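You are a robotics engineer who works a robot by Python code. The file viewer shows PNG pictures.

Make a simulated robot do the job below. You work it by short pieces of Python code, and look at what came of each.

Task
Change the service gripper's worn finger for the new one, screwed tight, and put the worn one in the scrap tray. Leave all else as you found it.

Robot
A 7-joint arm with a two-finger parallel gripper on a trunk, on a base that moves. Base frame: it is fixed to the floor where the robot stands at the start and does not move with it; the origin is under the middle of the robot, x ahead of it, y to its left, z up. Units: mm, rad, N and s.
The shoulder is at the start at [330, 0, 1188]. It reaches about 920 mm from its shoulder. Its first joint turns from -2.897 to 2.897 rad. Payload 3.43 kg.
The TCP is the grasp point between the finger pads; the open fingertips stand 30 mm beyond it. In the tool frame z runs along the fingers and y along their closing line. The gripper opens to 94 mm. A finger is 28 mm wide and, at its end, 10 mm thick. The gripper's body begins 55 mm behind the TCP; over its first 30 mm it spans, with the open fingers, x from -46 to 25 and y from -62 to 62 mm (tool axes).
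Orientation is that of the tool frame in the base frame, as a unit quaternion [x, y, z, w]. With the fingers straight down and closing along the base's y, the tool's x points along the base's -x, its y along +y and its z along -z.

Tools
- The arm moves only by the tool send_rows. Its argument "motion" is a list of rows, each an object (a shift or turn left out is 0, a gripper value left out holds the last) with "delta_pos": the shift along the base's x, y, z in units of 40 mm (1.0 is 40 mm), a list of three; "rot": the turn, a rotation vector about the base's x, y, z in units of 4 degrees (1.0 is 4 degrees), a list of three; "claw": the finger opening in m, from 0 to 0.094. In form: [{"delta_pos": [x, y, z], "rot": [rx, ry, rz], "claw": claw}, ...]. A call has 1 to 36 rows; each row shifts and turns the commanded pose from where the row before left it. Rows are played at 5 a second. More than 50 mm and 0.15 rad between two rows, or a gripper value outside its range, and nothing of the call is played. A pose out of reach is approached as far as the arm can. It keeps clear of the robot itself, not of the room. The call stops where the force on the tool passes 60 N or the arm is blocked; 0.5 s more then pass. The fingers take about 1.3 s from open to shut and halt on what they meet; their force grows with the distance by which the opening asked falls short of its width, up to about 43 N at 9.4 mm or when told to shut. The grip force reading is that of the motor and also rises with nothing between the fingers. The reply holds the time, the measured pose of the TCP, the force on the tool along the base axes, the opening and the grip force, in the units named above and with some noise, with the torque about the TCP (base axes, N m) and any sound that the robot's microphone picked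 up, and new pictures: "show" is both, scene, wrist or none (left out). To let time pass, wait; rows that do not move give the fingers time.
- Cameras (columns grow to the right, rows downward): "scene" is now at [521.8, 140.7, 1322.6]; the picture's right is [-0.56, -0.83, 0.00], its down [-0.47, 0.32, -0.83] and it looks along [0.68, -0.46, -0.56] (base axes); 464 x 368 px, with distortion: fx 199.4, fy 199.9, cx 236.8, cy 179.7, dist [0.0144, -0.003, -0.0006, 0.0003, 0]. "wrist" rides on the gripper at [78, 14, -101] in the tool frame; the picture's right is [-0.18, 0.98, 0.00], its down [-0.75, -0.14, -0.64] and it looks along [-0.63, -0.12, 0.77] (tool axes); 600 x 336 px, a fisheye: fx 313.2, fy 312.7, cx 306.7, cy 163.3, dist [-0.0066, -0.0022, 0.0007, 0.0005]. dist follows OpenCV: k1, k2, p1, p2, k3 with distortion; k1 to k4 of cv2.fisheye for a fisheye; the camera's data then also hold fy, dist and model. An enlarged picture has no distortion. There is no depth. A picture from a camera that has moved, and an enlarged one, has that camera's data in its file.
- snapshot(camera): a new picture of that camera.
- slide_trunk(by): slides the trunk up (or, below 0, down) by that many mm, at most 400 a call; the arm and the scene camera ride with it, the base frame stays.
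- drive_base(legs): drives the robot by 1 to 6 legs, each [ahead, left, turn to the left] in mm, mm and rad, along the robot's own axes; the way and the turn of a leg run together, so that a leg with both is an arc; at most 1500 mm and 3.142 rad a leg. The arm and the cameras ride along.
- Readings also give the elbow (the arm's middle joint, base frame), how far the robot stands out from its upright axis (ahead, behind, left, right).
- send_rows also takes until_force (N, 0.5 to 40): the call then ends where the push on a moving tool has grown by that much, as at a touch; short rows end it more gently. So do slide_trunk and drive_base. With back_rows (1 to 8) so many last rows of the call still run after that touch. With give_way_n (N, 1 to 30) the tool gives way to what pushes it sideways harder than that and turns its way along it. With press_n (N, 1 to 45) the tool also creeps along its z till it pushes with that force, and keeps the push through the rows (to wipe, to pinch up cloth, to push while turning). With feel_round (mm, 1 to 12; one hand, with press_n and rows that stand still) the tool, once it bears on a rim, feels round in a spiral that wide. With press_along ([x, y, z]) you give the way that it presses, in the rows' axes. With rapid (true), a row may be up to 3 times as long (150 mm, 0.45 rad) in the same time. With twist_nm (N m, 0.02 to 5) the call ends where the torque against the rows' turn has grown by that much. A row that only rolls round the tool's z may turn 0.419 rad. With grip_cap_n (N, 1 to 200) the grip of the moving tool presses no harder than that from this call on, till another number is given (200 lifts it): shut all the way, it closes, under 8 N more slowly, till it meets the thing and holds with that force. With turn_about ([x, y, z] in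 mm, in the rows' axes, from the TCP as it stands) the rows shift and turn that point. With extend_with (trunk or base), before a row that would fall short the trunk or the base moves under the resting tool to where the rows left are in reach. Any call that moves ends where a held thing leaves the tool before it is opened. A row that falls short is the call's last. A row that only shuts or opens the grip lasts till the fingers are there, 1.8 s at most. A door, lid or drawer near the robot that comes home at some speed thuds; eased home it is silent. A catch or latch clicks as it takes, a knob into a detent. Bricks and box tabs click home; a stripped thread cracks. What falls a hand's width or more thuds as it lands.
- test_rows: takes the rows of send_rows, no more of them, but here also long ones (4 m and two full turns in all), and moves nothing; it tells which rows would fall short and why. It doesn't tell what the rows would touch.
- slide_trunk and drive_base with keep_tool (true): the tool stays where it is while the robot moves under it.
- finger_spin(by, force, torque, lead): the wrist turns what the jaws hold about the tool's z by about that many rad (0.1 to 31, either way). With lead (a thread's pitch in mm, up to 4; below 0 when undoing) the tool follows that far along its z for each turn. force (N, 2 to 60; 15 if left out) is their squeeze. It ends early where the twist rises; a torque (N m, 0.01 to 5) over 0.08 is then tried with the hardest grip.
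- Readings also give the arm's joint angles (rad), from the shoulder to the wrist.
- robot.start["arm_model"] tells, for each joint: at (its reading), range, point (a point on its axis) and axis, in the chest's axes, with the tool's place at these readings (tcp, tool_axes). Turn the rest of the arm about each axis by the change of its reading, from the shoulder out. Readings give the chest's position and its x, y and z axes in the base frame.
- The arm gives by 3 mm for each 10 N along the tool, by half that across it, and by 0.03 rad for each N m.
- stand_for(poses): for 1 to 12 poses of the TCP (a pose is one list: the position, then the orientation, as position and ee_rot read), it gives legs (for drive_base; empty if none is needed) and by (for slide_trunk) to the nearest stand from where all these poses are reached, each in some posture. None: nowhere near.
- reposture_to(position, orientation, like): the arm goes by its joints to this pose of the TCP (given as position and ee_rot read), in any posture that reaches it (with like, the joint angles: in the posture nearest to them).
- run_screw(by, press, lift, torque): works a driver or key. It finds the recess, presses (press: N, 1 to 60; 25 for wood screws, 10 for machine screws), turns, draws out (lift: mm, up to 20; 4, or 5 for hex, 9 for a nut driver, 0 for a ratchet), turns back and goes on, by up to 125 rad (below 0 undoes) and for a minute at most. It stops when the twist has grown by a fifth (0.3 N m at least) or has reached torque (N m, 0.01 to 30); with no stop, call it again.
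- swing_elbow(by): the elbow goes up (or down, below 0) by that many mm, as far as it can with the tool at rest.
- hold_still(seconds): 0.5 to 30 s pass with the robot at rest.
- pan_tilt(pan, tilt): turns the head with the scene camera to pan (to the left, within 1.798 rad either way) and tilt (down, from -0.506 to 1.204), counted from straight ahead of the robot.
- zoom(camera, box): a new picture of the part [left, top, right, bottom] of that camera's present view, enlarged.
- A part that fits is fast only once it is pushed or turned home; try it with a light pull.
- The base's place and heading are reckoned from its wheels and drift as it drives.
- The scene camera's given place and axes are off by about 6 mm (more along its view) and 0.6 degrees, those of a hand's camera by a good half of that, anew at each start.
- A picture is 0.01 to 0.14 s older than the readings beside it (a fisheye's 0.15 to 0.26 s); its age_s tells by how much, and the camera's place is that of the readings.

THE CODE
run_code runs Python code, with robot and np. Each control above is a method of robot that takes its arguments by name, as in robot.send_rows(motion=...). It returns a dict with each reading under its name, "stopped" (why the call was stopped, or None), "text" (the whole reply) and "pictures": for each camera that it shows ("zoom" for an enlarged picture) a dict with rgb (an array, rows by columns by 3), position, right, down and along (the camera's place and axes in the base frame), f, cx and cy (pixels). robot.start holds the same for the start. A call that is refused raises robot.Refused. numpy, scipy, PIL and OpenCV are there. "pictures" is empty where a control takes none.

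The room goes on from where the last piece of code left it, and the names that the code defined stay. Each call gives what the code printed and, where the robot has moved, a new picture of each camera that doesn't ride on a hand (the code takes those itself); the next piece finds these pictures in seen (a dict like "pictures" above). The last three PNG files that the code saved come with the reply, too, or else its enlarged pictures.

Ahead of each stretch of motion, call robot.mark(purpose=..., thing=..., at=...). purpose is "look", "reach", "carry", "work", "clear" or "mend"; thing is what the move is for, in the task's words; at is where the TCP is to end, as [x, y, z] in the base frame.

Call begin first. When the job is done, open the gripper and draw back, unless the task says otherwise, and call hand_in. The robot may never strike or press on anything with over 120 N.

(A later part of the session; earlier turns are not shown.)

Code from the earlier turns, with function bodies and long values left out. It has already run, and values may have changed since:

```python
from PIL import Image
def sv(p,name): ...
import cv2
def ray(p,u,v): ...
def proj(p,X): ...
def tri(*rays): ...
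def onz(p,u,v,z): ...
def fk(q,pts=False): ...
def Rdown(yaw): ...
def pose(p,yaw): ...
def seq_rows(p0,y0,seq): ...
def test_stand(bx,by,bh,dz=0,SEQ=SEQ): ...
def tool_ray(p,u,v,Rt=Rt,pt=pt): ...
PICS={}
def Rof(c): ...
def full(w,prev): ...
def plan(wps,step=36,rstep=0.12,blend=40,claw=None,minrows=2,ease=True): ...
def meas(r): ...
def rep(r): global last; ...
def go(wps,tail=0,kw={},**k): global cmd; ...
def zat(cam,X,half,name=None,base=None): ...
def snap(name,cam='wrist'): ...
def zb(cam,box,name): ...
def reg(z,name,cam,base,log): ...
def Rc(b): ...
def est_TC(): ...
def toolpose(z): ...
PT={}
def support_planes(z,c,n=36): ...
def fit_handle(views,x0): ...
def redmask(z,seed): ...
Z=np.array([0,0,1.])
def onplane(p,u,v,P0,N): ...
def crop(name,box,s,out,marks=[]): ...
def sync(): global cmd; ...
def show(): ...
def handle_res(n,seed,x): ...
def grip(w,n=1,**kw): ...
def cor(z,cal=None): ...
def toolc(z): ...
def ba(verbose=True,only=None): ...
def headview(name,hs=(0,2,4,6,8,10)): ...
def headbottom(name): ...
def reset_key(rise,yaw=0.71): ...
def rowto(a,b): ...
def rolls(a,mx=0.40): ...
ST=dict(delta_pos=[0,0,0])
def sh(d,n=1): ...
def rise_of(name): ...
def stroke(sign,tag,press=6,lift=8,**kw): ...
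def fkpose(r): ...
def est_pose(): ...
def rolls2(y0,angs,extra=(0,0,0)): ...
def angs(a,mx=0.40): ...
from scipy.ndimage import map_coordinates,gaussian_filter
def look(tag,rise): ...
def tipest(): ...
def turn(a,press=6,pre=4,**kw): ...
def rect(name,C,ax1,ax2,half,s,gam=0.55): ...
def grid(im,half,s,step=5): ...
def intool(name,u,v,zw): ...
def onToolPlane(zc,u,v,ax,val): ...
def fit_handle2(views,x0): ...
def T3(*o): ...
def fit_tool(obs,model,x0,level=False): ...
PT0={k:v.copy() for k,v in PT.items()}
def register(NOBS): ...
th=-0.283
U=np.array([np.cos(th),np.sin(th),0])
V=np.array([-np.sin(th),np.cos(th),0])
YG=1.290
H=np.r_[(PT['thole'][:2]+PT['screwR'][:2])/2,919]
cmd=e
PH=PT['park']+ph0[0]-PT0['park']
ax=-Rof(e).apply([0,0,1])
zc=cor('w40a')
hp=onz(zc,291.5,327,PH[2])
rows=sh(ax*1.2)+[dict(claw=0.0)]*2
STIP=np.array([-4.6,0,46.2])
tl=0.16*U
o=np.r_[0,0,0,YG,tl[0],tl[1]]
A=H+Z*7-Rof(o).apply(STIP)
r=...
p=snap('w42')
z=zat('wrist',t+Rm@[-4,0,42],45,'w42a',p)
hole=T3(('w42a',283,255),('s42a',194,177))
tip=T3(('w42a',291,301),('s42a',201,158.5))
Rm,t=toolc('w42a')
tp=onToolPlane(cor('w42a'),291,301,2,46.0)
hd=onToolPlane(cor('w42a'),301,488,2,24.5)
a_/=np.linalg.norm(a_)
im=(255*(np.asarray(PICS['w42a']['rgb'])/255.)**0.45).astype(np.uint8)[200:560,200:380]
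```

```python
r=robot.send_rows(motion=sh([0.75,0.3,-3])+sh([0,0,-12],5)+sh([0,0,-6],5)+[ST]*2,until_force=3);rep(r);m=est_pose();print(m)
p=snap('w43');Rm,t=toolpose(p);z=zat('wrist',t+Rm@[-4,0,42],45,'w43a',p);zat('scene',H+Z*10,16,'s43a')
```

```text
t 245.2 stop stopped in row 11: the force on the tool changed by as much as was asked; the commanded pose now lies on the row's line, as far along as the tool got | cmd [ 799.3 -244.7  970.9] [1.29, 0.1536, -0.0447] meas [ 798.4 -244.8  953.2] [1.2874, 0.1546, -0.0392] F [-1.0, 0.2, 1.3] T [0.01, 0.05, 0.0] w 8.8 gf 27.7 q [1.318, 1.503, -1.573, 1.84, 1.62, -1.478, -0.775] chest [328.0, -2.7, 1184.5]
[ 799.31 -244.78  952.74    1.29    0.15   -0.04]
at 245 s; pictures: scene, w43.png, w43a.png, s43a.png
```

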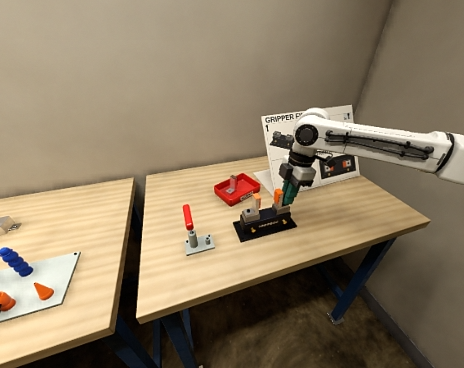

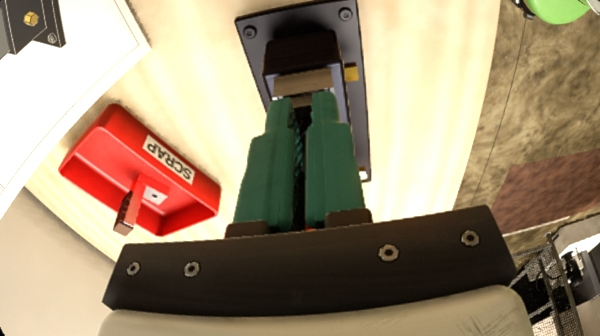

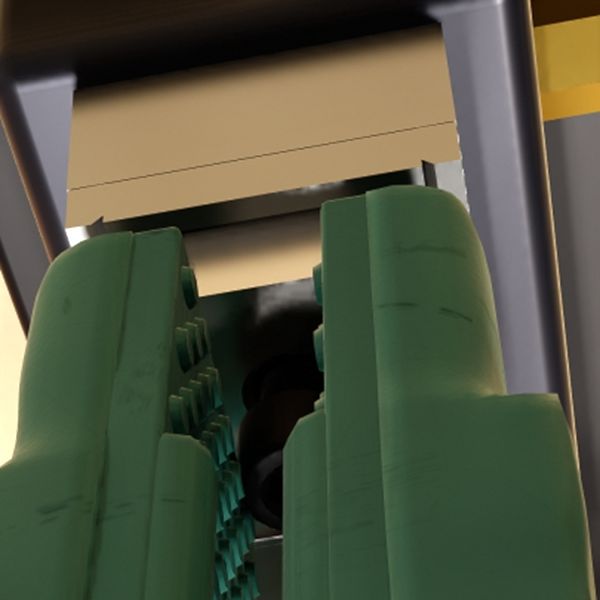

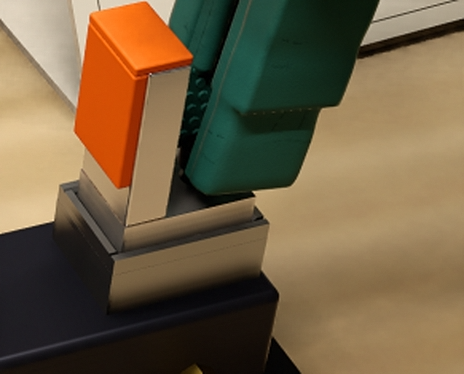

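```python
cmd[:3]=[800.05,-244.4,952.5]
robot.mark(purpose='clear',thing='screw',at=[800,-246,1030])
r=grip(22,2,grip_cap_n=200)
r=go([[799.5,-247,1010]],step=22)
robot.mark(purpose='reach',thing='hex key',at=[872.5,42,957])
tl=0.009*V
r=go([[805,-230,1038],[872.8,42.3,1045,-0.275,tl[0],tl[1]],[872.8,42.3,1016]],step=36,rstep=0.14,blend=20,claw=42,tail=3)
print(est_pose())
p=snap('w44');zat('wrist',[873,43,960],95,'w44a',p);zb('scene',[165,195,225,255],'s44a');headview('s44b')
```

```text
t 246.3 stop None | cmd [ 800.  -244.4  952.5] [1.29, 0.1536, -0.0447] meas [ 798.7 -245.   953.2] [1.2874, 0.1546, -0.0392] F [-0.9, 0.2, 0.9] T [-0.01, 0.01, -0.02] w 21.7 gf 0.0 q [1.318, 1.503, -1.573, 1.84, 1.62, -1.478, -0.775] chest [328.0, -2.7, 1184.5]
t 247.6 stop None | cmd [ 799.5 -247.  1010. ] [1.29, 0.1536, -0.0447] meas [ 799.7 -247.8 1009.8] [1.289, 0.1546, -0.0391] F [-0.2, 0.9, 0.2] T [-0.03, -0.04, -0.02] w 21.7 gf 0.0 q [1.319, 1.578, -1.482, 1.833, 1.716, -1.545, -0.773] chest [327.9, -2.7, 1185.0]
t 251.5 stop None | cmd [ 872.8   42.3 1016. ] [-0.275, 0.0025, 0.0086] meas [ 872.2   39.5 1016.4] [-0.275, 0.0059, 0.0133] F [-0.4, 0.6, -0.5] T [0.0, -0.05, 0.0] w 41.9 gf 0.2 q [0.686, 1.761, -1.641, 1.794, 1.756, -1.461, 1.365] chest [328.1, -2.6, 1184.7]
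[ 872.42   39.99 1016.73   -0.28    0.01    0.01]
at 252 s; pictures: scene, w44a.png, s44a.png, s44b.png
```

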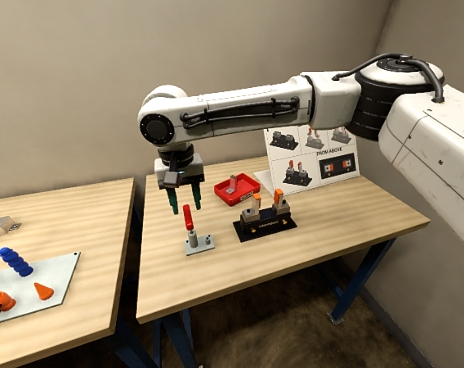

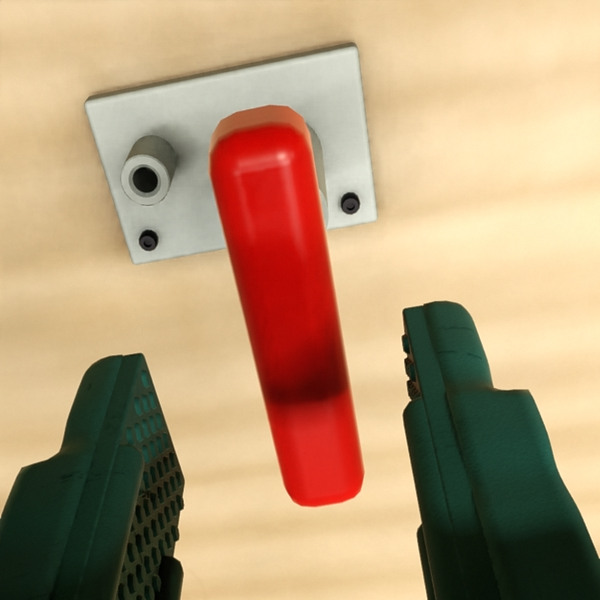

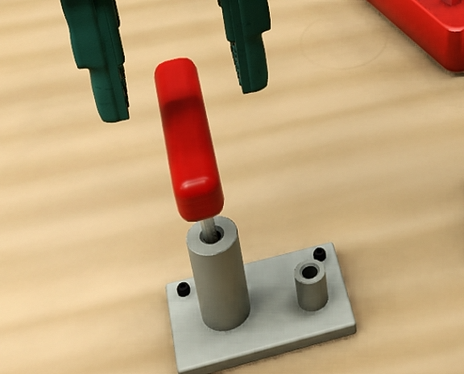

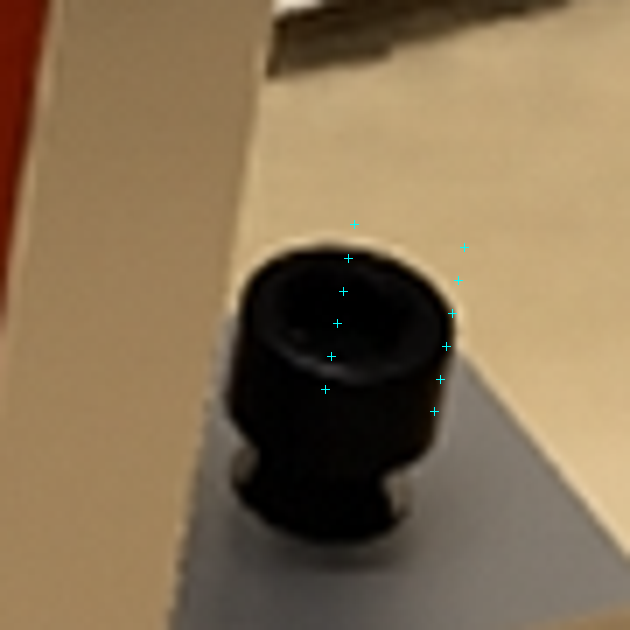

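```python
print(rise_of('s44b'))
for n,pts in (('w44a',[('park',145,181),('sscrR',148,243.5),('sscrL',350,206.5)]),('s44a',[('park',310,270),('sscrR',319.5,251.5),('sscrL',183,286.5),('tube',211.5,233.5)])):
    print(n,[ (onz(cor(n),u,v,PT[k][2])-PT[k])[:2] for k,u,v in pts])
h3=fit_handle2([('w44a',(280,300))],[873,43,960,th,0,0]);h4=fit_handle2([('w44a',(280,300)),('s44a',(185,130))],[873,43,960,th,0,0])
Rm,t=toolc('w44a');print(t,PT['tube'],'handle in tool',Rm.T@(h3[:3]-t),'tube',Rm.T@(PT['tube']-t))
```

```text
(array([ 2.6 ,  4.75, -1.  ,  4.9 ]), 2.81, array([6. , 0.2]))
w44a [array([ 0.04, -0.81]), array([-0.02, -0.89]), array([-0.24, -0.94])]
s44a [array([ 0.08, -0.51]), array([-0.27, -0.23]), array([-0.38, -0.07]), array([ 0.48, -0.26])]
[872.705, 42.832, 960.262, -0.275, -0.012, 0.02] 0.09874757119968774
[872.713, 43.107, 960.293, -0.274, -0.016, 0.015] 0.17350086028849362
[ 872.39   41.04 1016.82] [871.24  41.73 900.27] handle in tool [-0.64  1.64 56.56] tube [ -0.41   0.01 116.56]
at 252 s; pictures: none, as the robot has not moved
```

```python
r=go([[cmd[0]-0.2,cmd[1]+0.2,956.8,-0.275,0.001,0.008]],step=16,claw=32,tail=1)
r=grip(0,2);print(est_pose())
assert 19<r['width']<23
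p=snap('w45');zat('wrist',[872,42,945],130,'w45a',p)
robot.mark(purpose='carry',thing='hex key',at=[802.6,-233.5,1040])
YT=3.2
r=go([[cmd[0]+0.5,cmd[1],1030],[866,28,1118,-0.1,0,0],[803,-232,1120,2.9],[803,-232,1062,YT]],step=36,rstep=0.148,blend=30,tail=3)
print(est_pose())
p=snap('w46');Rm,t=toolpose(p);zat('wrist',t+Rm@[0,0,115],28,'w46a',p);zat('scene',t+Rm@[0,0,105],22,'s46a')
```

```text
t 253.3 stop None | cmd [872.6  42.5 956.8] [-0.275, 0.001, 0.008] meas [871.8  41.1 956. ] [-0.2747, 0.0008, 0.0059] F [-0.1, -0.6, 0.1] T [0.01, 0.01, -0.02] w 31.6 gf 0.2 q [0.672, 1.686, -1.738, 1.803, 1.653, -1.384, 1.386] chest [328.1, -2.7, 1184.2]
t 254.5 stop None | cmd [872.6  42.5 956.8] [-0.275, 0.001, 0.008] meas [872.   41.  955.6] [-0.2747, 0.0011, 0.0079] F [0.3, -0.5, 0.1] T [-0.02, 0.0, 0.02] w 21.5 gf 42.9 q [0.672, 1.686, -1.74, 1.801, 1.653, -1.384, 1.386] chest [328.1, -2.7, 1184.3]
[873.37  40.93 955.96  -0.28   0.     0.01]
t 261.0 stop None | cmd [ 803. -232. 1062.] [3.2, 0.0, 0.0] meas [ 802.  -234.2 1062.7] [3.1996, -0.002, -0.0001] F [0.6, 0.8, 0.3] T [0.01, -0.04, -0.01] w 21.5 gf 42.8 q [1.248, 1.649, -1.41, 1.859, 1.691, -1.703, -2.576] chest [328.0, -2.7, 1184.2]
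[ 803.01 -234.28 1062.19    3.2    -0.      0.  ]
at 261 s; pictures: scene, w46.png, w46a.png, s46a.png
```

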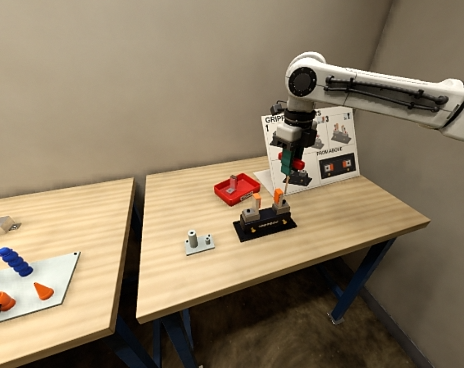

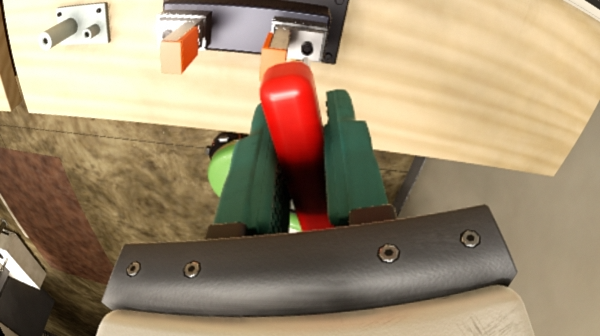

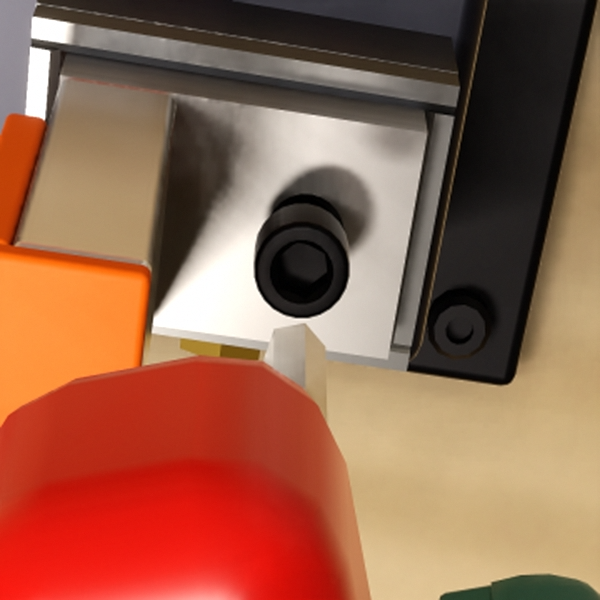

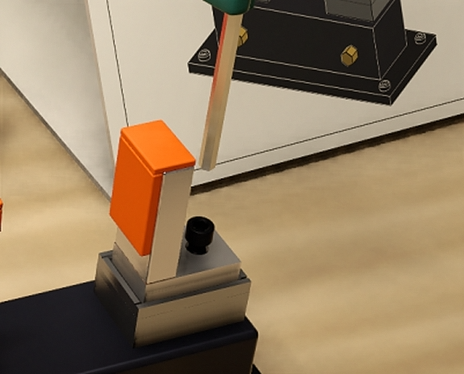

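```python
tip=T3(('w46a',294.7,351),('s46a',208.5,165));hd=T3(('w46a',301.5,271),('s46a',200.5,225));print(tip,hd,hd[0]-PT['screwR'])
Rm,t=toolc('w46a');kt=Rm.T@(tip[0]-t);print(kt,onToolPlane(cor('w46a'),294.7,351,2,105.4))
hc=onz(cor('w46a'),301.5,271,928.8);print(hc,Rm.T@(hc-t))
im=rect('w46a',hc,Rm[:,1],-Rm[:,0],7,45,0.4);im2=rect('w46a',t+Rm@onToolPlane(cor('w46a'),294.7,351,2,105.4),Rm[:,1],-Rm[:,0],7,45,1.5)
Image.fromarray(np.hstack([grid(im,7,45),grid(im2,7,45)])).save('a.png')
crop('s46a',(170,130,240,260),7,'b.png',[(208.5,165),(200.5,225)])
```

```text
(array([ 804.51, -234.25,  954.53]), array([0.51, 0.51])) (array([ 802.95, -234.4 ,  928.09]), array([0.07, 0.07])) [ 0.28 -1.17  3.69]
[  0.62  -0.18 107.37] [  1.75  -0.37 105.4 ]
[ 803.24 -234.38  928.8 ] [ -0.63  -0.23 133.1 ]
at 261 s; pictures: a.png, b.png
```

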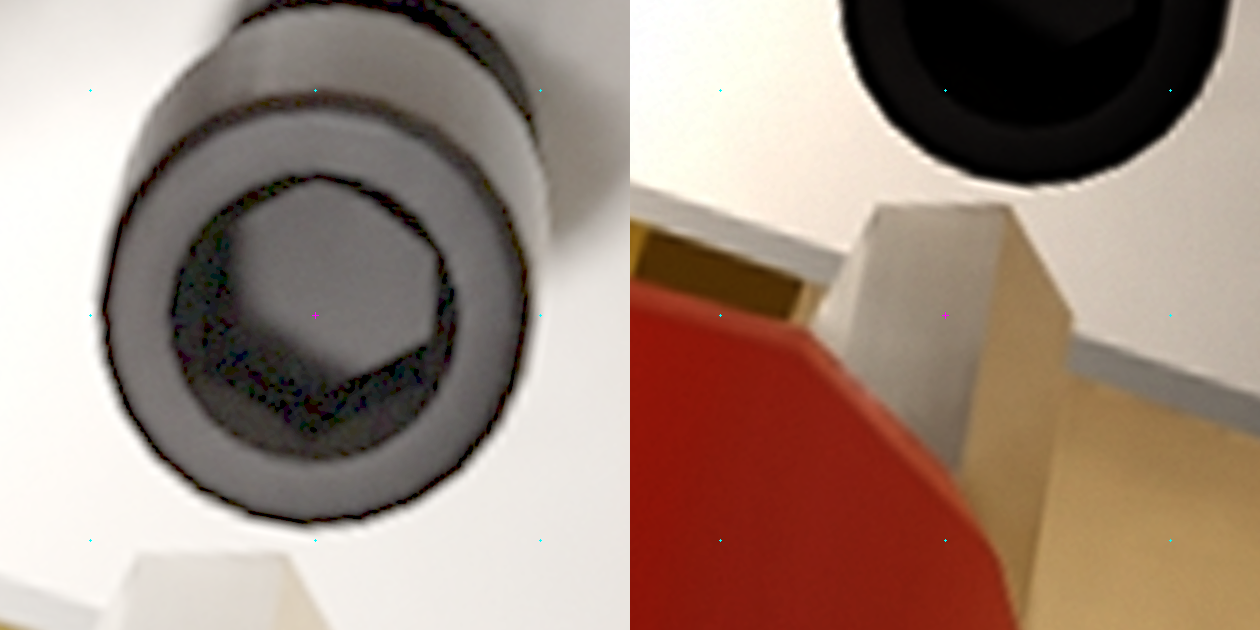

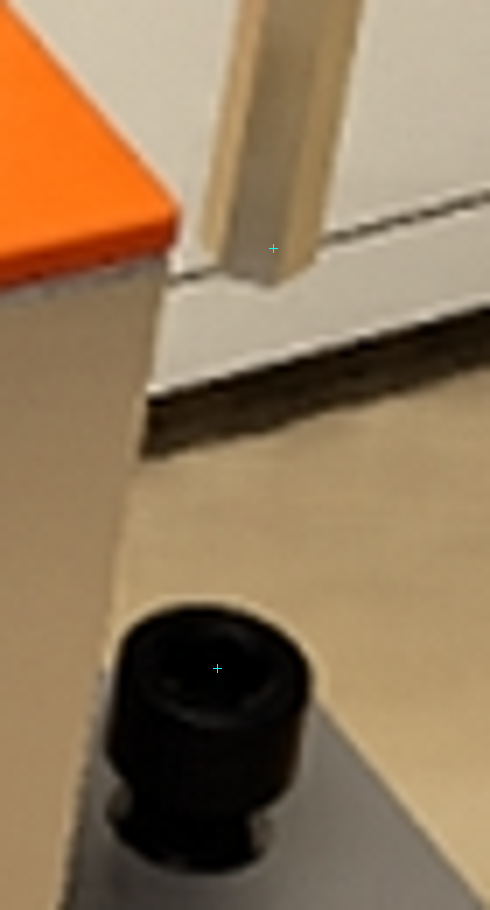

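```python
tip=T3(('w46a',294.7,351),('s46a',206.6,165));hd=T3(('w46a',301.5,271),('s46a',199.6,224.4));print(tip,hd)
kt=Rm.T@(tip[0]-t);print(kt);PT['keytip']=onToolPlane(cor('w46a'),294.7,351,2,(kt[2]+105.4)/2);print(PT['keytip'])
tw=t+Rm@PT['keytip'];y1=YT-0.54
d=hc+Z*3.5-tw+Rdown(YT).apply(PT['keytip'])-Rdown(y1).apply(PT['keytip']);print(d)
r=go([list(cmd[:3]+d)+[y1]],step=8,tail=3);print(tipest())
off=look('47',4.4)
```

```text
(array([ 804.74, -234.02,  954.52]), array([0.18, 0.18])) (array([ 803.13, -234.3 ,  928.31]), array([0.07, 0.07]))
[  0.86  -0.4  107.38]
[  1.38  -0.45 106.39]
[ -2.08   0.32 -23.21]
t 263.1 stop None | cmd [ 800.9 -231.7 1038.8] [2.66, 0.0, 0.0] meas [ 801.6 -232.2 1038.4] [2.657, 0.0005, 0.0019] F [0.3, 0.2, 0.1] T [-0.04, -0.01, 0.02] w 21.5 gf 42.6 q [1.257, 1.637, -1.47, 1.878, 1.667, -1.651, -2.033] chest [328.3, -1.4, 1185.7]
[-0.09  0.38  7.1 ]
tip - head [ 0.64 -0.3   2.66]
at 263 s; pictures: scene, w47.png, s47a.png, w47a.png
```

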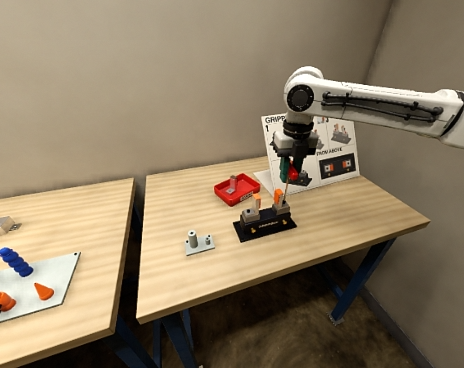

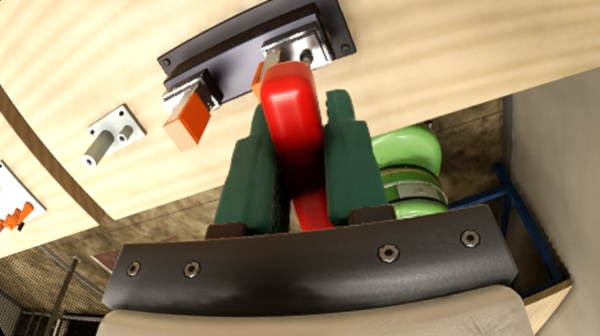

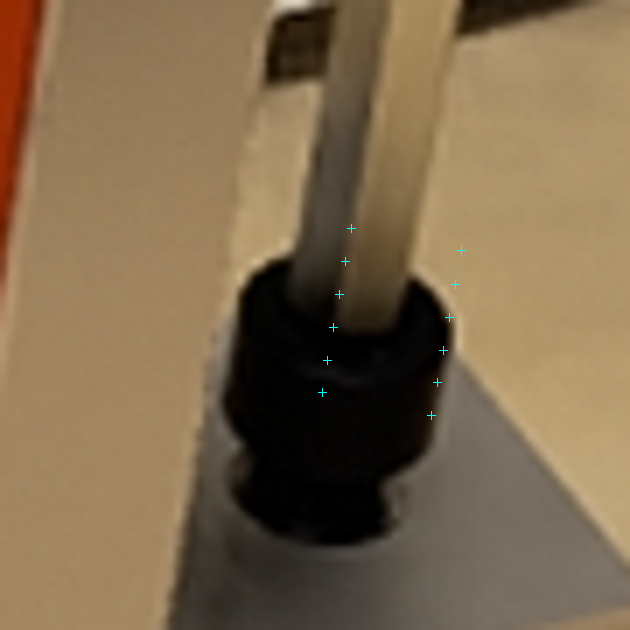

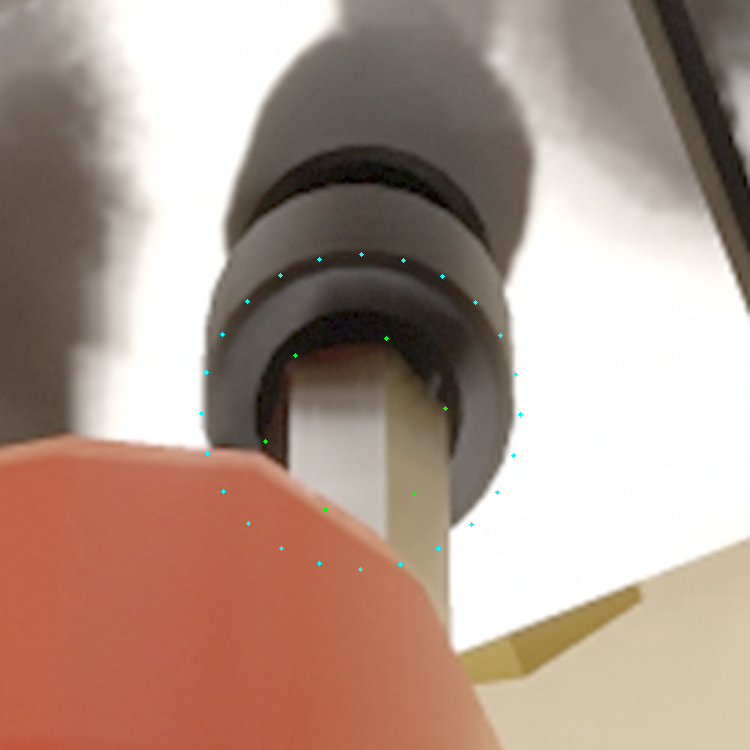

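```python
def rise_of(name):
    z=cor(name);g=np.asarray(z['rgb']).astype(float).mean(2)
    ref=cor('s7a');gr=np.asarray(ref['rgb']).astype(np.float32).mean(2)
    a=proj(ref,PT0['cFo']-Z*14)[0];b=proj(z,PT['cFo']-Z*14)[0]
    T=cv2.getRectSubPix(gr,(70,60),tuple(map(float,a)));S=cv2.getRectSubPix(g.astype(np.float32),(82,72),tuple(map(float,b)))
    up=lambda x:cv2.resize(x,None,fx=5,fy=5,interpolation=cv2.INTER_CUBIC)
    mm=cv2.matchTemplate(up(S),up(T),cv2.TM_CCOEFF_NORMED);off=np.array(cv2.minMaxLoc(mm)[3])/5-6
    n=z['position']-PT['screwR'];n[2]=0;n/=np.linalg.norm(n);s=np.cross(Z,n)
    out=[]
    for ang in (0.65,0.8):
        ks=np.arange(-1,16,0.05);uv=proj(z,[PT['screwR']+4.8*(-n*np.cos(ang)+sg*s*np.sin(ang))+Z*k for sg in (1,-1) for k in ks])+off
        for v in map_coordinates(g,[uv[:,1],uv[:,0]],order=1).reshape(2,-1): out.append(ks[np.argmax(v>55)])
    return np.round(out,2),round(float((out[1]+out[3])/2),2),off
print(rise_of('s47a'))
r=turn(-2.0-cmd[3],press=7,pre=5,twist_nm=0.3)
headview('s48a');print(rise_of('s48a'));p=snap('w48');zat('wrist',PT['screwR'],28,'w48a',p)
```

```text
(array([4.45, 4.2 , 4.5 , 4.3 ]), 4.25, array([ 1. , -0.2]))
t 268.0 stop None | cmd [ 800.9 -231.7 1038.8] [-2.0, 0.0, 0.0] meas [ 801.4 -235.8 1031.6] [-1.9983, 0.0017, 0.0011] F [-1.7, -0.2, 6.3] T [-0.05, 0.09, -0.04] w 21.5 gf 42.8 q [1.251, 1.58, -1.435, 1.874, 1.62, -1.698, 2.623] chest [328.1, -1.4, 1185.7]
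[] tip [-0.01 -0.32  1.34] elbow [479.8, -342.6, 1195.2]
(array([3.25, 3.25, 3.75, 3.55]), 3.4, array([1., 0.]))
at 268 s; pictures: scene, s48a.png, w48.png, w48a.png
```

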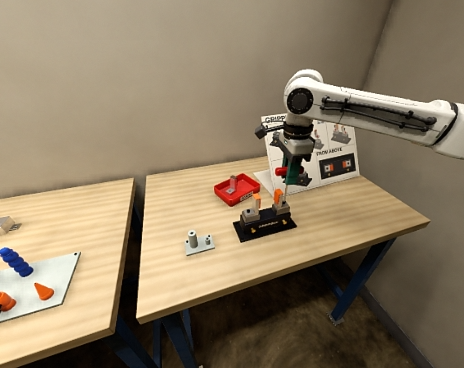

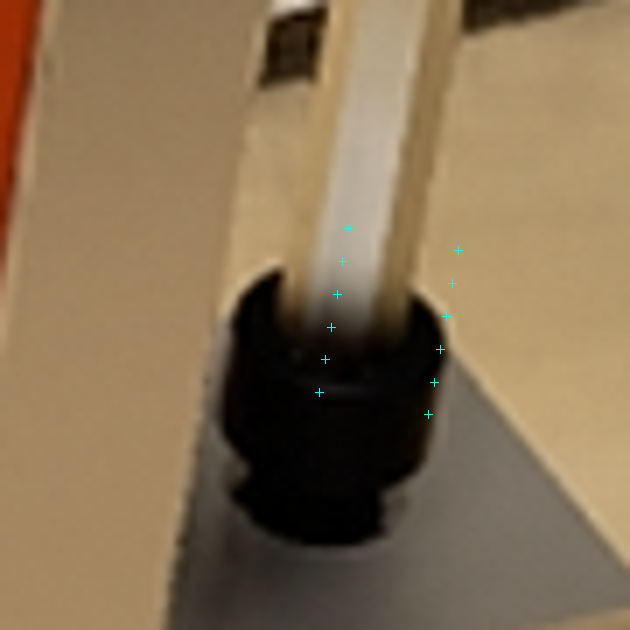

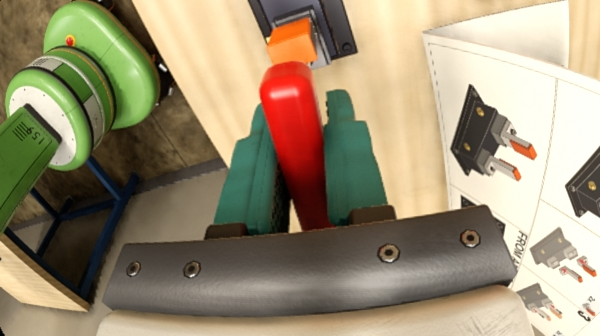

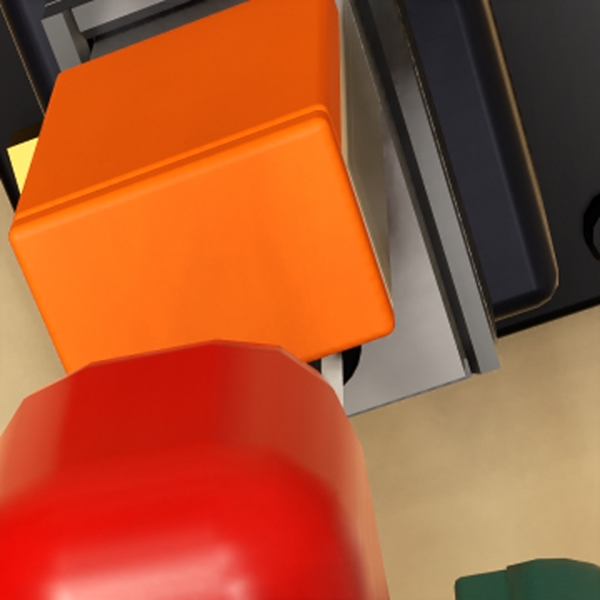

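```python
def windback(extra=(0,0,0),lift=7.5):
    a=5*np.pi/3+0.03
    r=robot.send_rows(motion=sh([0,0,lift],2)+[ST]+rolls2(cmd[3],angs(a),extra=extra)+[ST]*3);cmd[3]+=a;rep(r);assert not r['stopped'];print(tipest())
windback(extra=(-0.3,0,0))
off=look('49',3.45)
```

```text
t 272.3 stop None | cmd [ 800.9 -231.7 1038.8] [3.266, 0.0, 0.0] meas [ 802.1 -232.7 1036.4] [3.2637, -0.0081, 0.0015] F [-0.2, 0.5, -0.3] T [-0.04, -0.01, 0.01] w 21.5 gf 42.9 q [1.248, 1.559, -1.407, 1.883, 1.604, -1.735, -2.63] chest [327.3, -1.6, 1186.6]
[ 0.38 -0.11  6.02]
tip - head [0.71 0.3  2.19]
at 272 s; pictures: scene, w49.png, s49a.png, w49a.png
```

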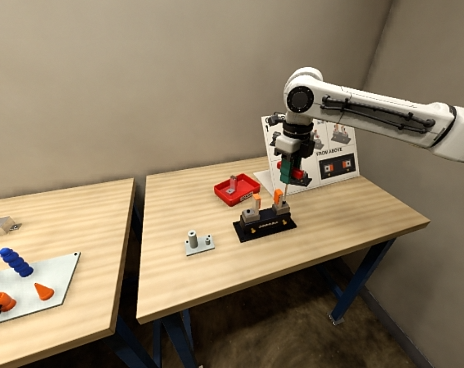

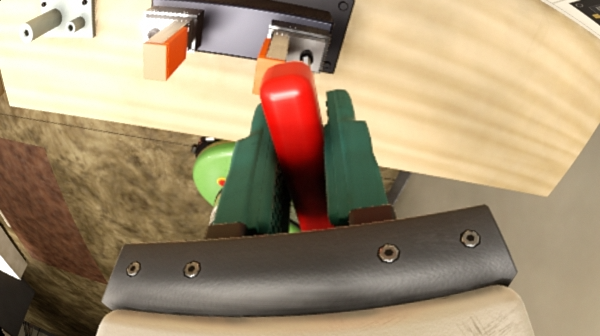

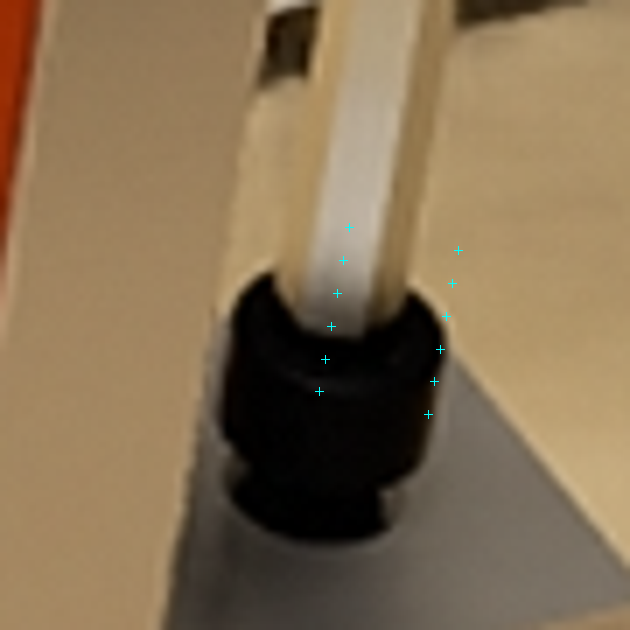

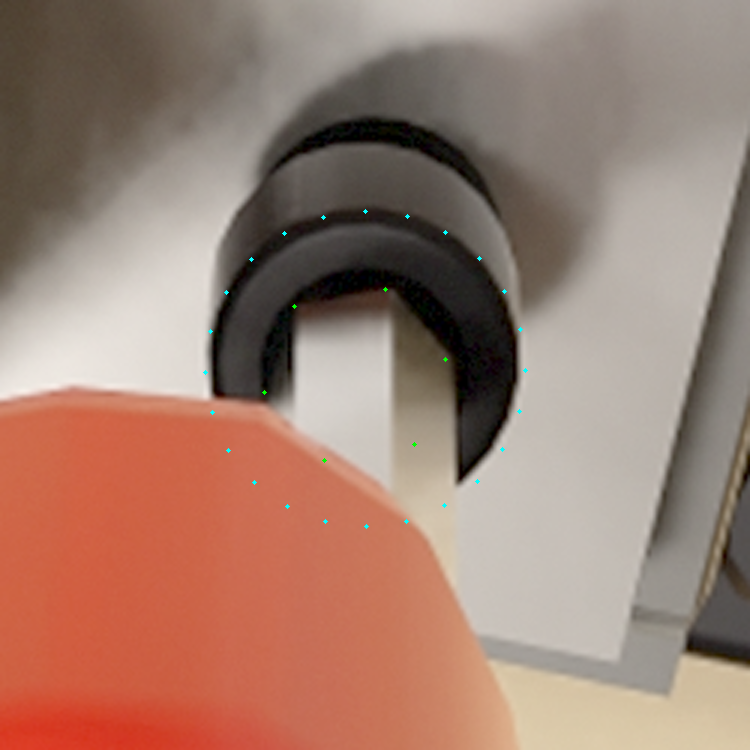

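```python
rise=3.45
for k in range(3):
    r=turn(-2.0-cmd[3],press=7,pre=4,twist_nm=0.3)
    headview('s50a');ro=rise_of('s50a');print(ro)
    if r['stopped'] or rise-ro[1]<0.5: break
    rise=ro[1]
    T=np.array(r['ft_torque']);ex=np.array([-T[1],T[0],0])/0.106*0.45
    windback(extra=ex)
    off=look('5%d'%(k+1),rise)-[0.3,0.15,0]
    if np.linalg.norm(off[:2])>0.7:
        if np.linalg.norm(off[:2])>2.5: break
        r=robot.send_rows(motion=sh([-off[0],-off[1],-0.5])+[ST]);rep(r)
```

```text
t 277.3 stop None | cmd [ 800.9 -231.7 1038.8] [-2.0, 0.0, 0.0] meas [ 801.7 -235.2 1031.7] [-2.0028, -0.0017, -0.0011] F [-1.3, -0.4, 5.2] T [0.03, 0.19, -0.01] w 21.5 gf 42.8 q [1.197, 1.353, -1.236, 1.876, 1.45, -1.953, 2.618] chest [327.2, -1.6, 1186.7]
[] tip [-0.24 -0.84  1.02] elbow [492.4, -328.2, 1119.5]
(array([2.4 , 2.45, 3.  , 2.6 ]), 2.53, array([1., 0.]))
t 281.6 stop None | cmd [ 800.9 -231.7 1038.8] [3.266, 0.0, 0.0] meas [ 800.2 -234.  1035.9] [3.2617, -0.0041, 0.0018] F [0.1, 0.5, 0.1] T [0.01, -0.02, 0.0] w 21.5 gf 42.9 q [1.251, 1.552, -1.403, 1.885, 1.6, -1.738, -2.628] chest [327.3, -1.6, 1186.5]
[-1.11 -0.77  5.4 ]
tip - head [-0.2  -0.56  2.68]
t 282.4 stop None | cmd [ 800.9 -231.7 1038.8] [3.266, 0.0, 0.0] meas [ 801.2 -233.6 1034.4] [3.2577, -0.004, -0.0002] F [0.6, 0.3, -1.0] T [0.01, 0.02, 0.01] w 21.5 gf 42.9 q [1.248, 1.552, -1.405, 1.883, 1.6, -1.738, -2.625] chest [327.3, -1.6, 1186.4]
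t 287.4 stop None | cmd [ 800.9 -231.7 1038.8] [-2.0, 0.0, 0.0] meas [ 801.6 -234.1 1030.9] [-2.0028, -0.0044, -0.0005] F [-1.2, 0.2, 7.2] T [0.08, 0.1, -0.02] w 21.5 gf 43.3 q [1.194, 1.34, -1.227, 1.878, 1.438, -1.963, 2.618] chest [327.0, -1.5, 1186.6]
[] tip [-0.59 -0.29  0.35] elbow [492.2, -329.3, 1114.4]
(array([1.8 , 1.6 , 2.35, 1.9 ]), 1.75, array([ 1.2, -0.2]))
t 291.9 stop None | cmd [ 800.9 -231.7 1038.8] [3.266, 0.0, 0.0] meas [ 800.  -233.2 1036. ] [3.2597, -0.0041, 0.0018] F [0.5, 0.3, 0.9] T [-0.01, 0.0, 0.02] w 21.5 gf 43.1 q [1.246, 1.538, -1.389, 1.885, 1.592, -1.756, -2.627] chest [328.5, -1.5, 1185.1]
[-0.4   0.32  4.79]
tip - head [-0.18  0.42  2.28]
t 297.0 stop None | cmd [ 800.9 -231.7 1038.8] [-2.0, 0.0, 0.0] meas [ 800.8 -234.7 1029.8] [-1.9983, -0.0034, -0.0022] F [-0.9, -1.7, 8.5] T [-0.06, 0.18, 0.02] w 21.5 gf 43.4 q [1.18, 1.306, -1.19, 1.88, 1.408, -2.005, 2.609] chest [328.2, -1.5, 1185.3]
[] tip [-0.22 -0.2  -0.15] elbow [494.8, -326.4, 1100.8]
(array([0.9 , 0.9 , 1.45, 1.2 ]), 1.05, array([ 1. , -0.2]))
t 301.3 stop None | cmd [ 800.9 -231.7 1038.8] [3.266, 0.0, 0.0] meas [ 799.9 -233.5 1034.5] [3.2597, -0.0041, 0.0018] F [-0.7, -0.6, -0.2] T [-0.01, 0.02, 0.01] w 21.5 gf 42.8 q [1.25, 1.539, -1.403, 1.887, 1.592, -1.744, -2.628] chest [328.1, -1.4, 1188.0]
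[-1.2   0.11  3.13]
tip - head [-1.14  0.09  1.49]
t 301.9 stop None | cmd [ 800.9 -231.7 1038.8] [3.266, 0.0, 0.0] meas [ 802.8 -233.8 1034.1] [3.2597, -0.0041, 0.0018] F [0.2, 0.5, -0.8] T [-0.01, 0.0, 0.0] w 21.5 gf 43.3 q [1.246, 1.539, -1.405, 1.881, 1.59, -1.744, -2.628] chest [328.1, -1.4, 1188.0]
at 302 s; pictures: scene, w53.png, s53a.png, w53a.png
```

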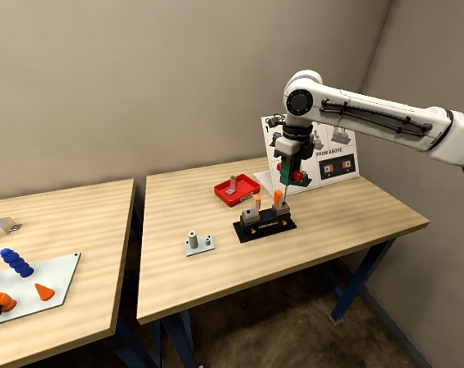

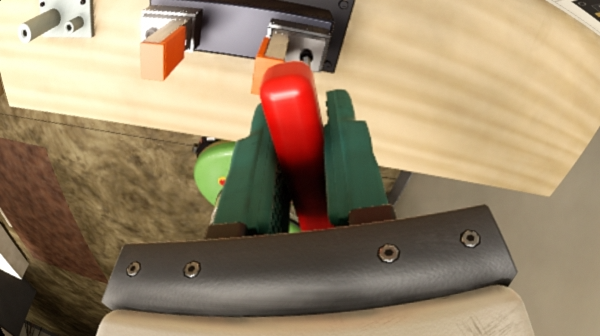

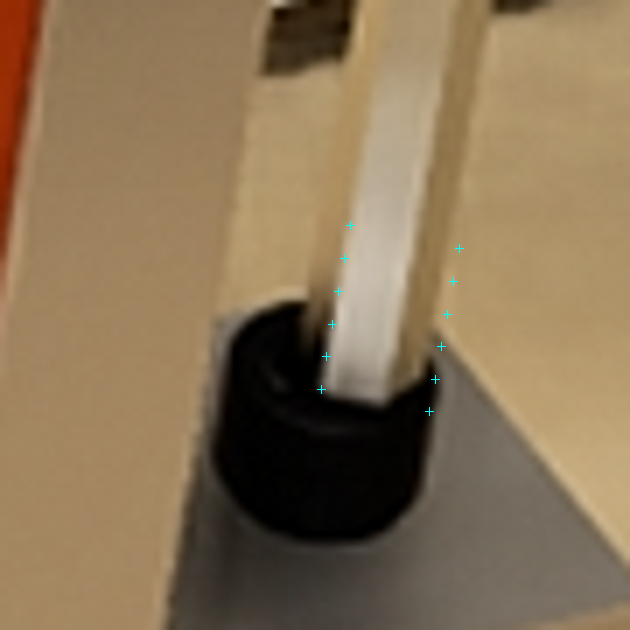

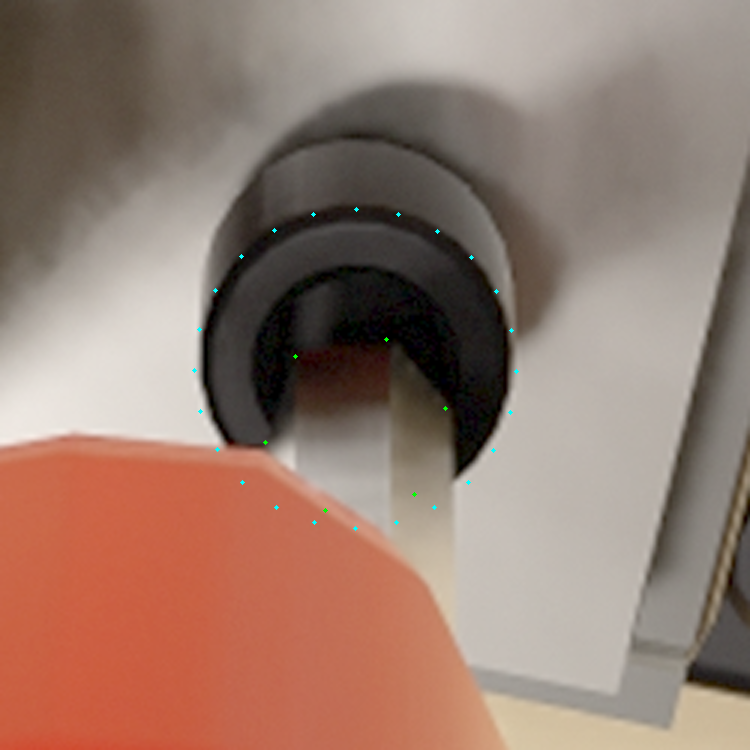

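```python
A_=[-0.14]*2+[-0.3]+[-0.38]*7+[-0.28,-0.2]+[-0.12]*4
print(sum(A_))
r=robot.send_rows(motion=[ST]*4+rolls2(cmd[3],A_)+[ST]*2,press_n=7,twist_nm=0.3);cmd[3]+=sum(A_);rep(r);print(r['text'].split('head pan')[1],tipest())
headview('s54a');print(rise_of('s54a'));p=snap('w54');zat('wrist',PT['screwR'],28,'w54a',p)
```

```text
-4.2
t 306.7 stop None | cmd [ 800.9 -231.7 1038.8] [-0.934, 0.0, 0.0] meas [ 804.7 -236.1 1029.3] [-0.9353, 0.0054, 0.0018] F [-2.3, 0.1, 8.9] T [-0.08, 0.19, 0.04] w 21.5 gf 43.3 q [1.204, 1.367, -1.26, 1.871, 1.463, -1.922, 1.55] chest [327.7, -1.4, 1188.2]
, tilt: [-0.599, 0.599] [ 0.49 -0.58 -1.6 ]
(array([0.1 , 0.45, 0.75, 0.5 ]), 0.48, array([ 1. , -0.2]))
at 307 s; pictures: scene, s54a.png, w54.png, w54a.png
```

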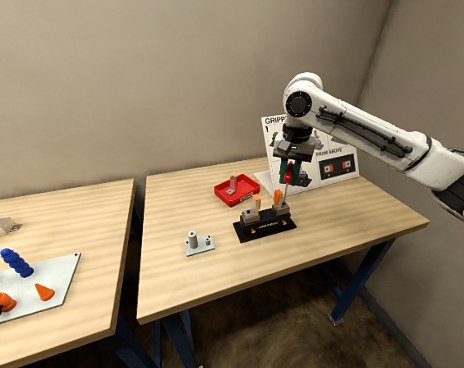

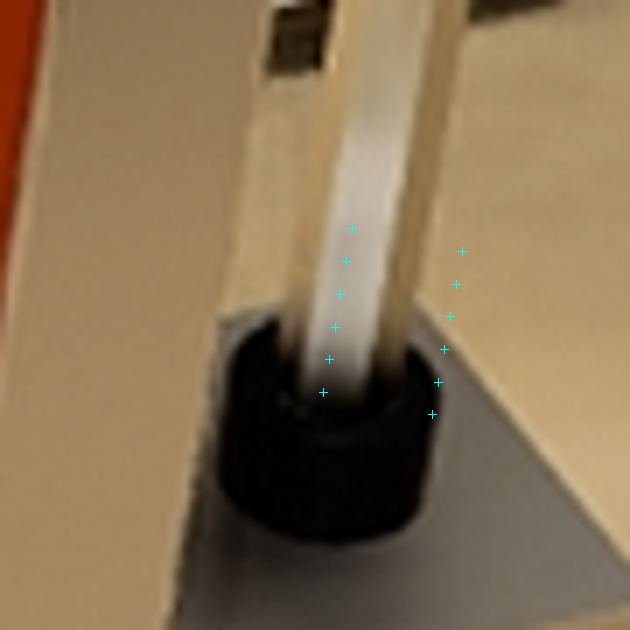

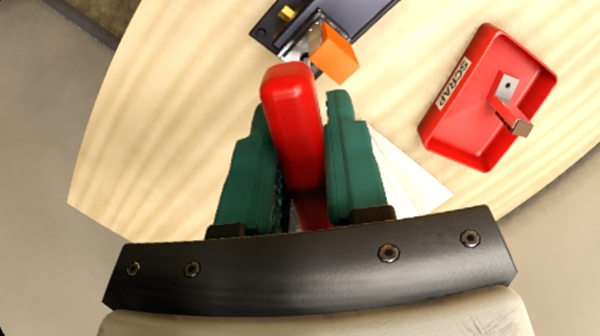

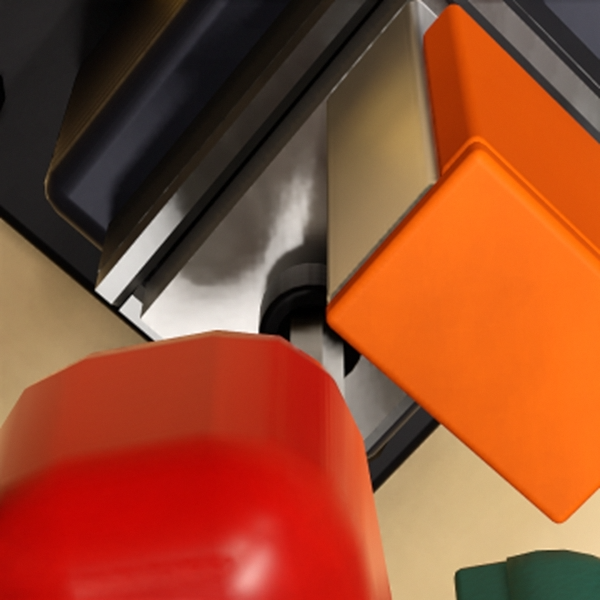

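```python
a=4*np.pi/3+0.02
r=robot.send_rows(motion=sh([0,0,8],2)+[ST]+rolls2(cmd[3],angs(a),extra=(-0.2,0,0))+[ST]*3);cmd[3]+=a;rep(r);print(tipest())
off=look('55',0.4)-[0.3,0.15,0]
assert np.linalg.norm(off[:2])<2.5
if np.linalg.norm(off[:2])>0.6: r=robot.send_rows(motion=sh([-off[0],-off[1],-0.5])+[ST]);rep(r)
A_=[-0.12]*30
r=robot.send_rows(motion=[ST]*4+rolls2(cmd[3],A_)+[ST]*2,press_n=9,twist_nm=0.3);cmd[3]+=sum(A_)/2;rep(r);cmd[3]=meas(r)[3];print(r['text'].split('head pan')[1],tipest())
headview('s56a');print(rise_of('s56a'));p=snap('w56');zat('wrist',PT['screwR'],28,'w56a',p)
```

```text
t 310.7 stop None | cmd [ 800.9 -231.7 1038.8] [3.2748, 0.0, 0.0] meas [ 801.6 -234.1 1035.3] [3.2677, -0.0041, 0.0017] F [0.2, -0.1, -0.4] T [-0.04, 0.0, -0.02] w 21.5 gf 43.3 q [1.25, 1.543, -1.4, 1.883, 1.593, -1.744, -2.635] chest [328.9, -2.7, 1185.7]
[ 0.02 -1.18  3.55]
tip - head [ 0.21 -0.14  2.39]
t 318.1 stop None | cmd [ 800.9 -231.7 1038.8] [1.4748, 0.0, 0.0] meas [ 805.2 -234.5 1029.5] [-0.3336, -0.0016, 0.0023] F [-1.2, -0.9, 9.0] T [-0.01, 0.22, 0.02] w 21.5 gf 43.1 q [1.211, 1.405, -1.293, 1.871, 1.491, -1.885, 0.955] chest [328.6, -2.7, 1185.8]
, tilt: [-0.599, 0.599] [ 0.69 -0.89 -2.03]
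(array([ 0.2 , -0.05,  0.15, -0.15]), -0.1, array([1., 0.]))
at 318 s; pictures: scene, s56a.png, w56.png, w56a.png
```

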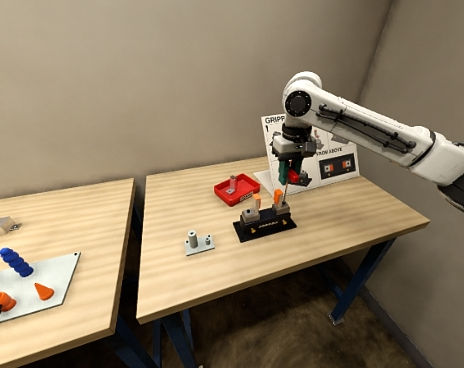

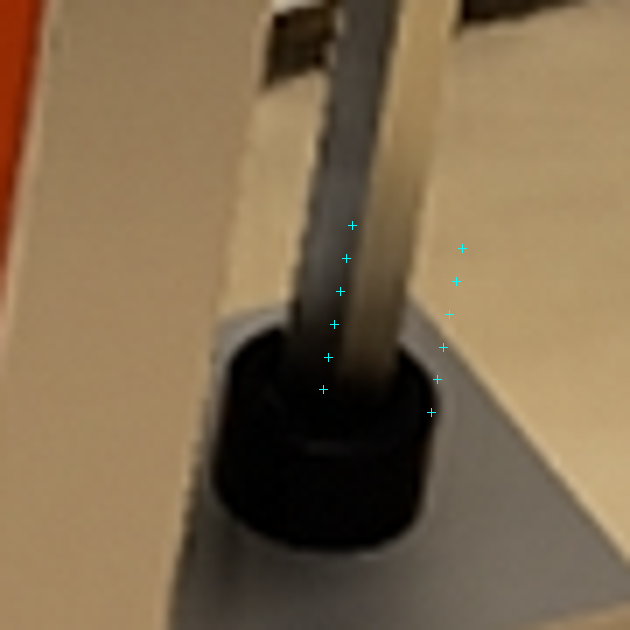

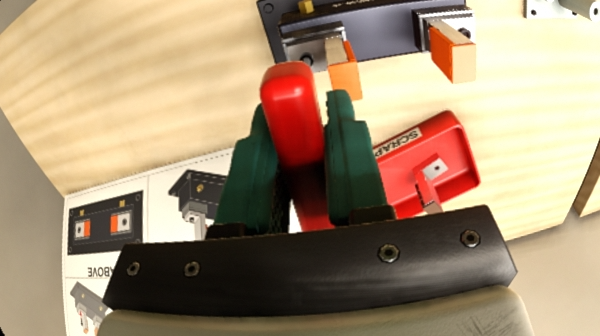

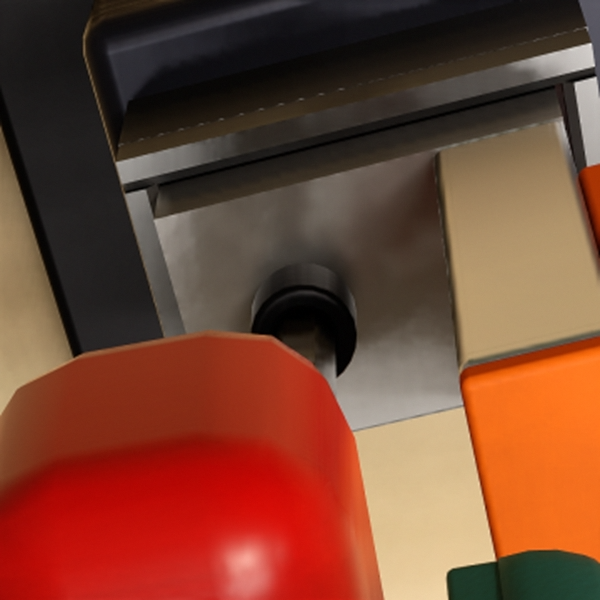

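```python
A_=[-0.08]*20
r=robot.send_rows(motion=rolls2(cmd[3],A_,extra=(-0.5,0,0))+[ST]*2,press_n=9,twist_nm=0.35);cmd[3]+=sum(A_)/2;rep(r);cmd[3]=meas(r)[3];print(r['text'].split('head pan')[1],tipest())
headview('s57a');print(rise_of('s57a'));p=snap('w57');zat('wrist',PT['screwR'],28,'w57a',p)
```

```text
t 322.7 stop None | cmd [ 800.9 -231.7 1038.8] [-1.1336, 0.0, 0.0] meas [ 800.7 -235.  1028.3] [-1.9306, 0.0011, -0.0016] F [-1.2, 0.6, 7.0] T [0.09, 0.11, 0.0] w 21.5 gf 43.0 q [1.183, 1.304, -1.196, 1.876, 1.41, -1.997, 2.534] chest [328.7, -2.7, 1185.7]
, tilt: [-0.599, 0.599] [-0.3  -0.96 -2.36]
(array([-0.7 , -0.45, -0.1 , -0.45]), -0.45, array([0.8, 0. ]))
at 323 s; pictures: scene, s57a.png, w57.png, w57a.png
```

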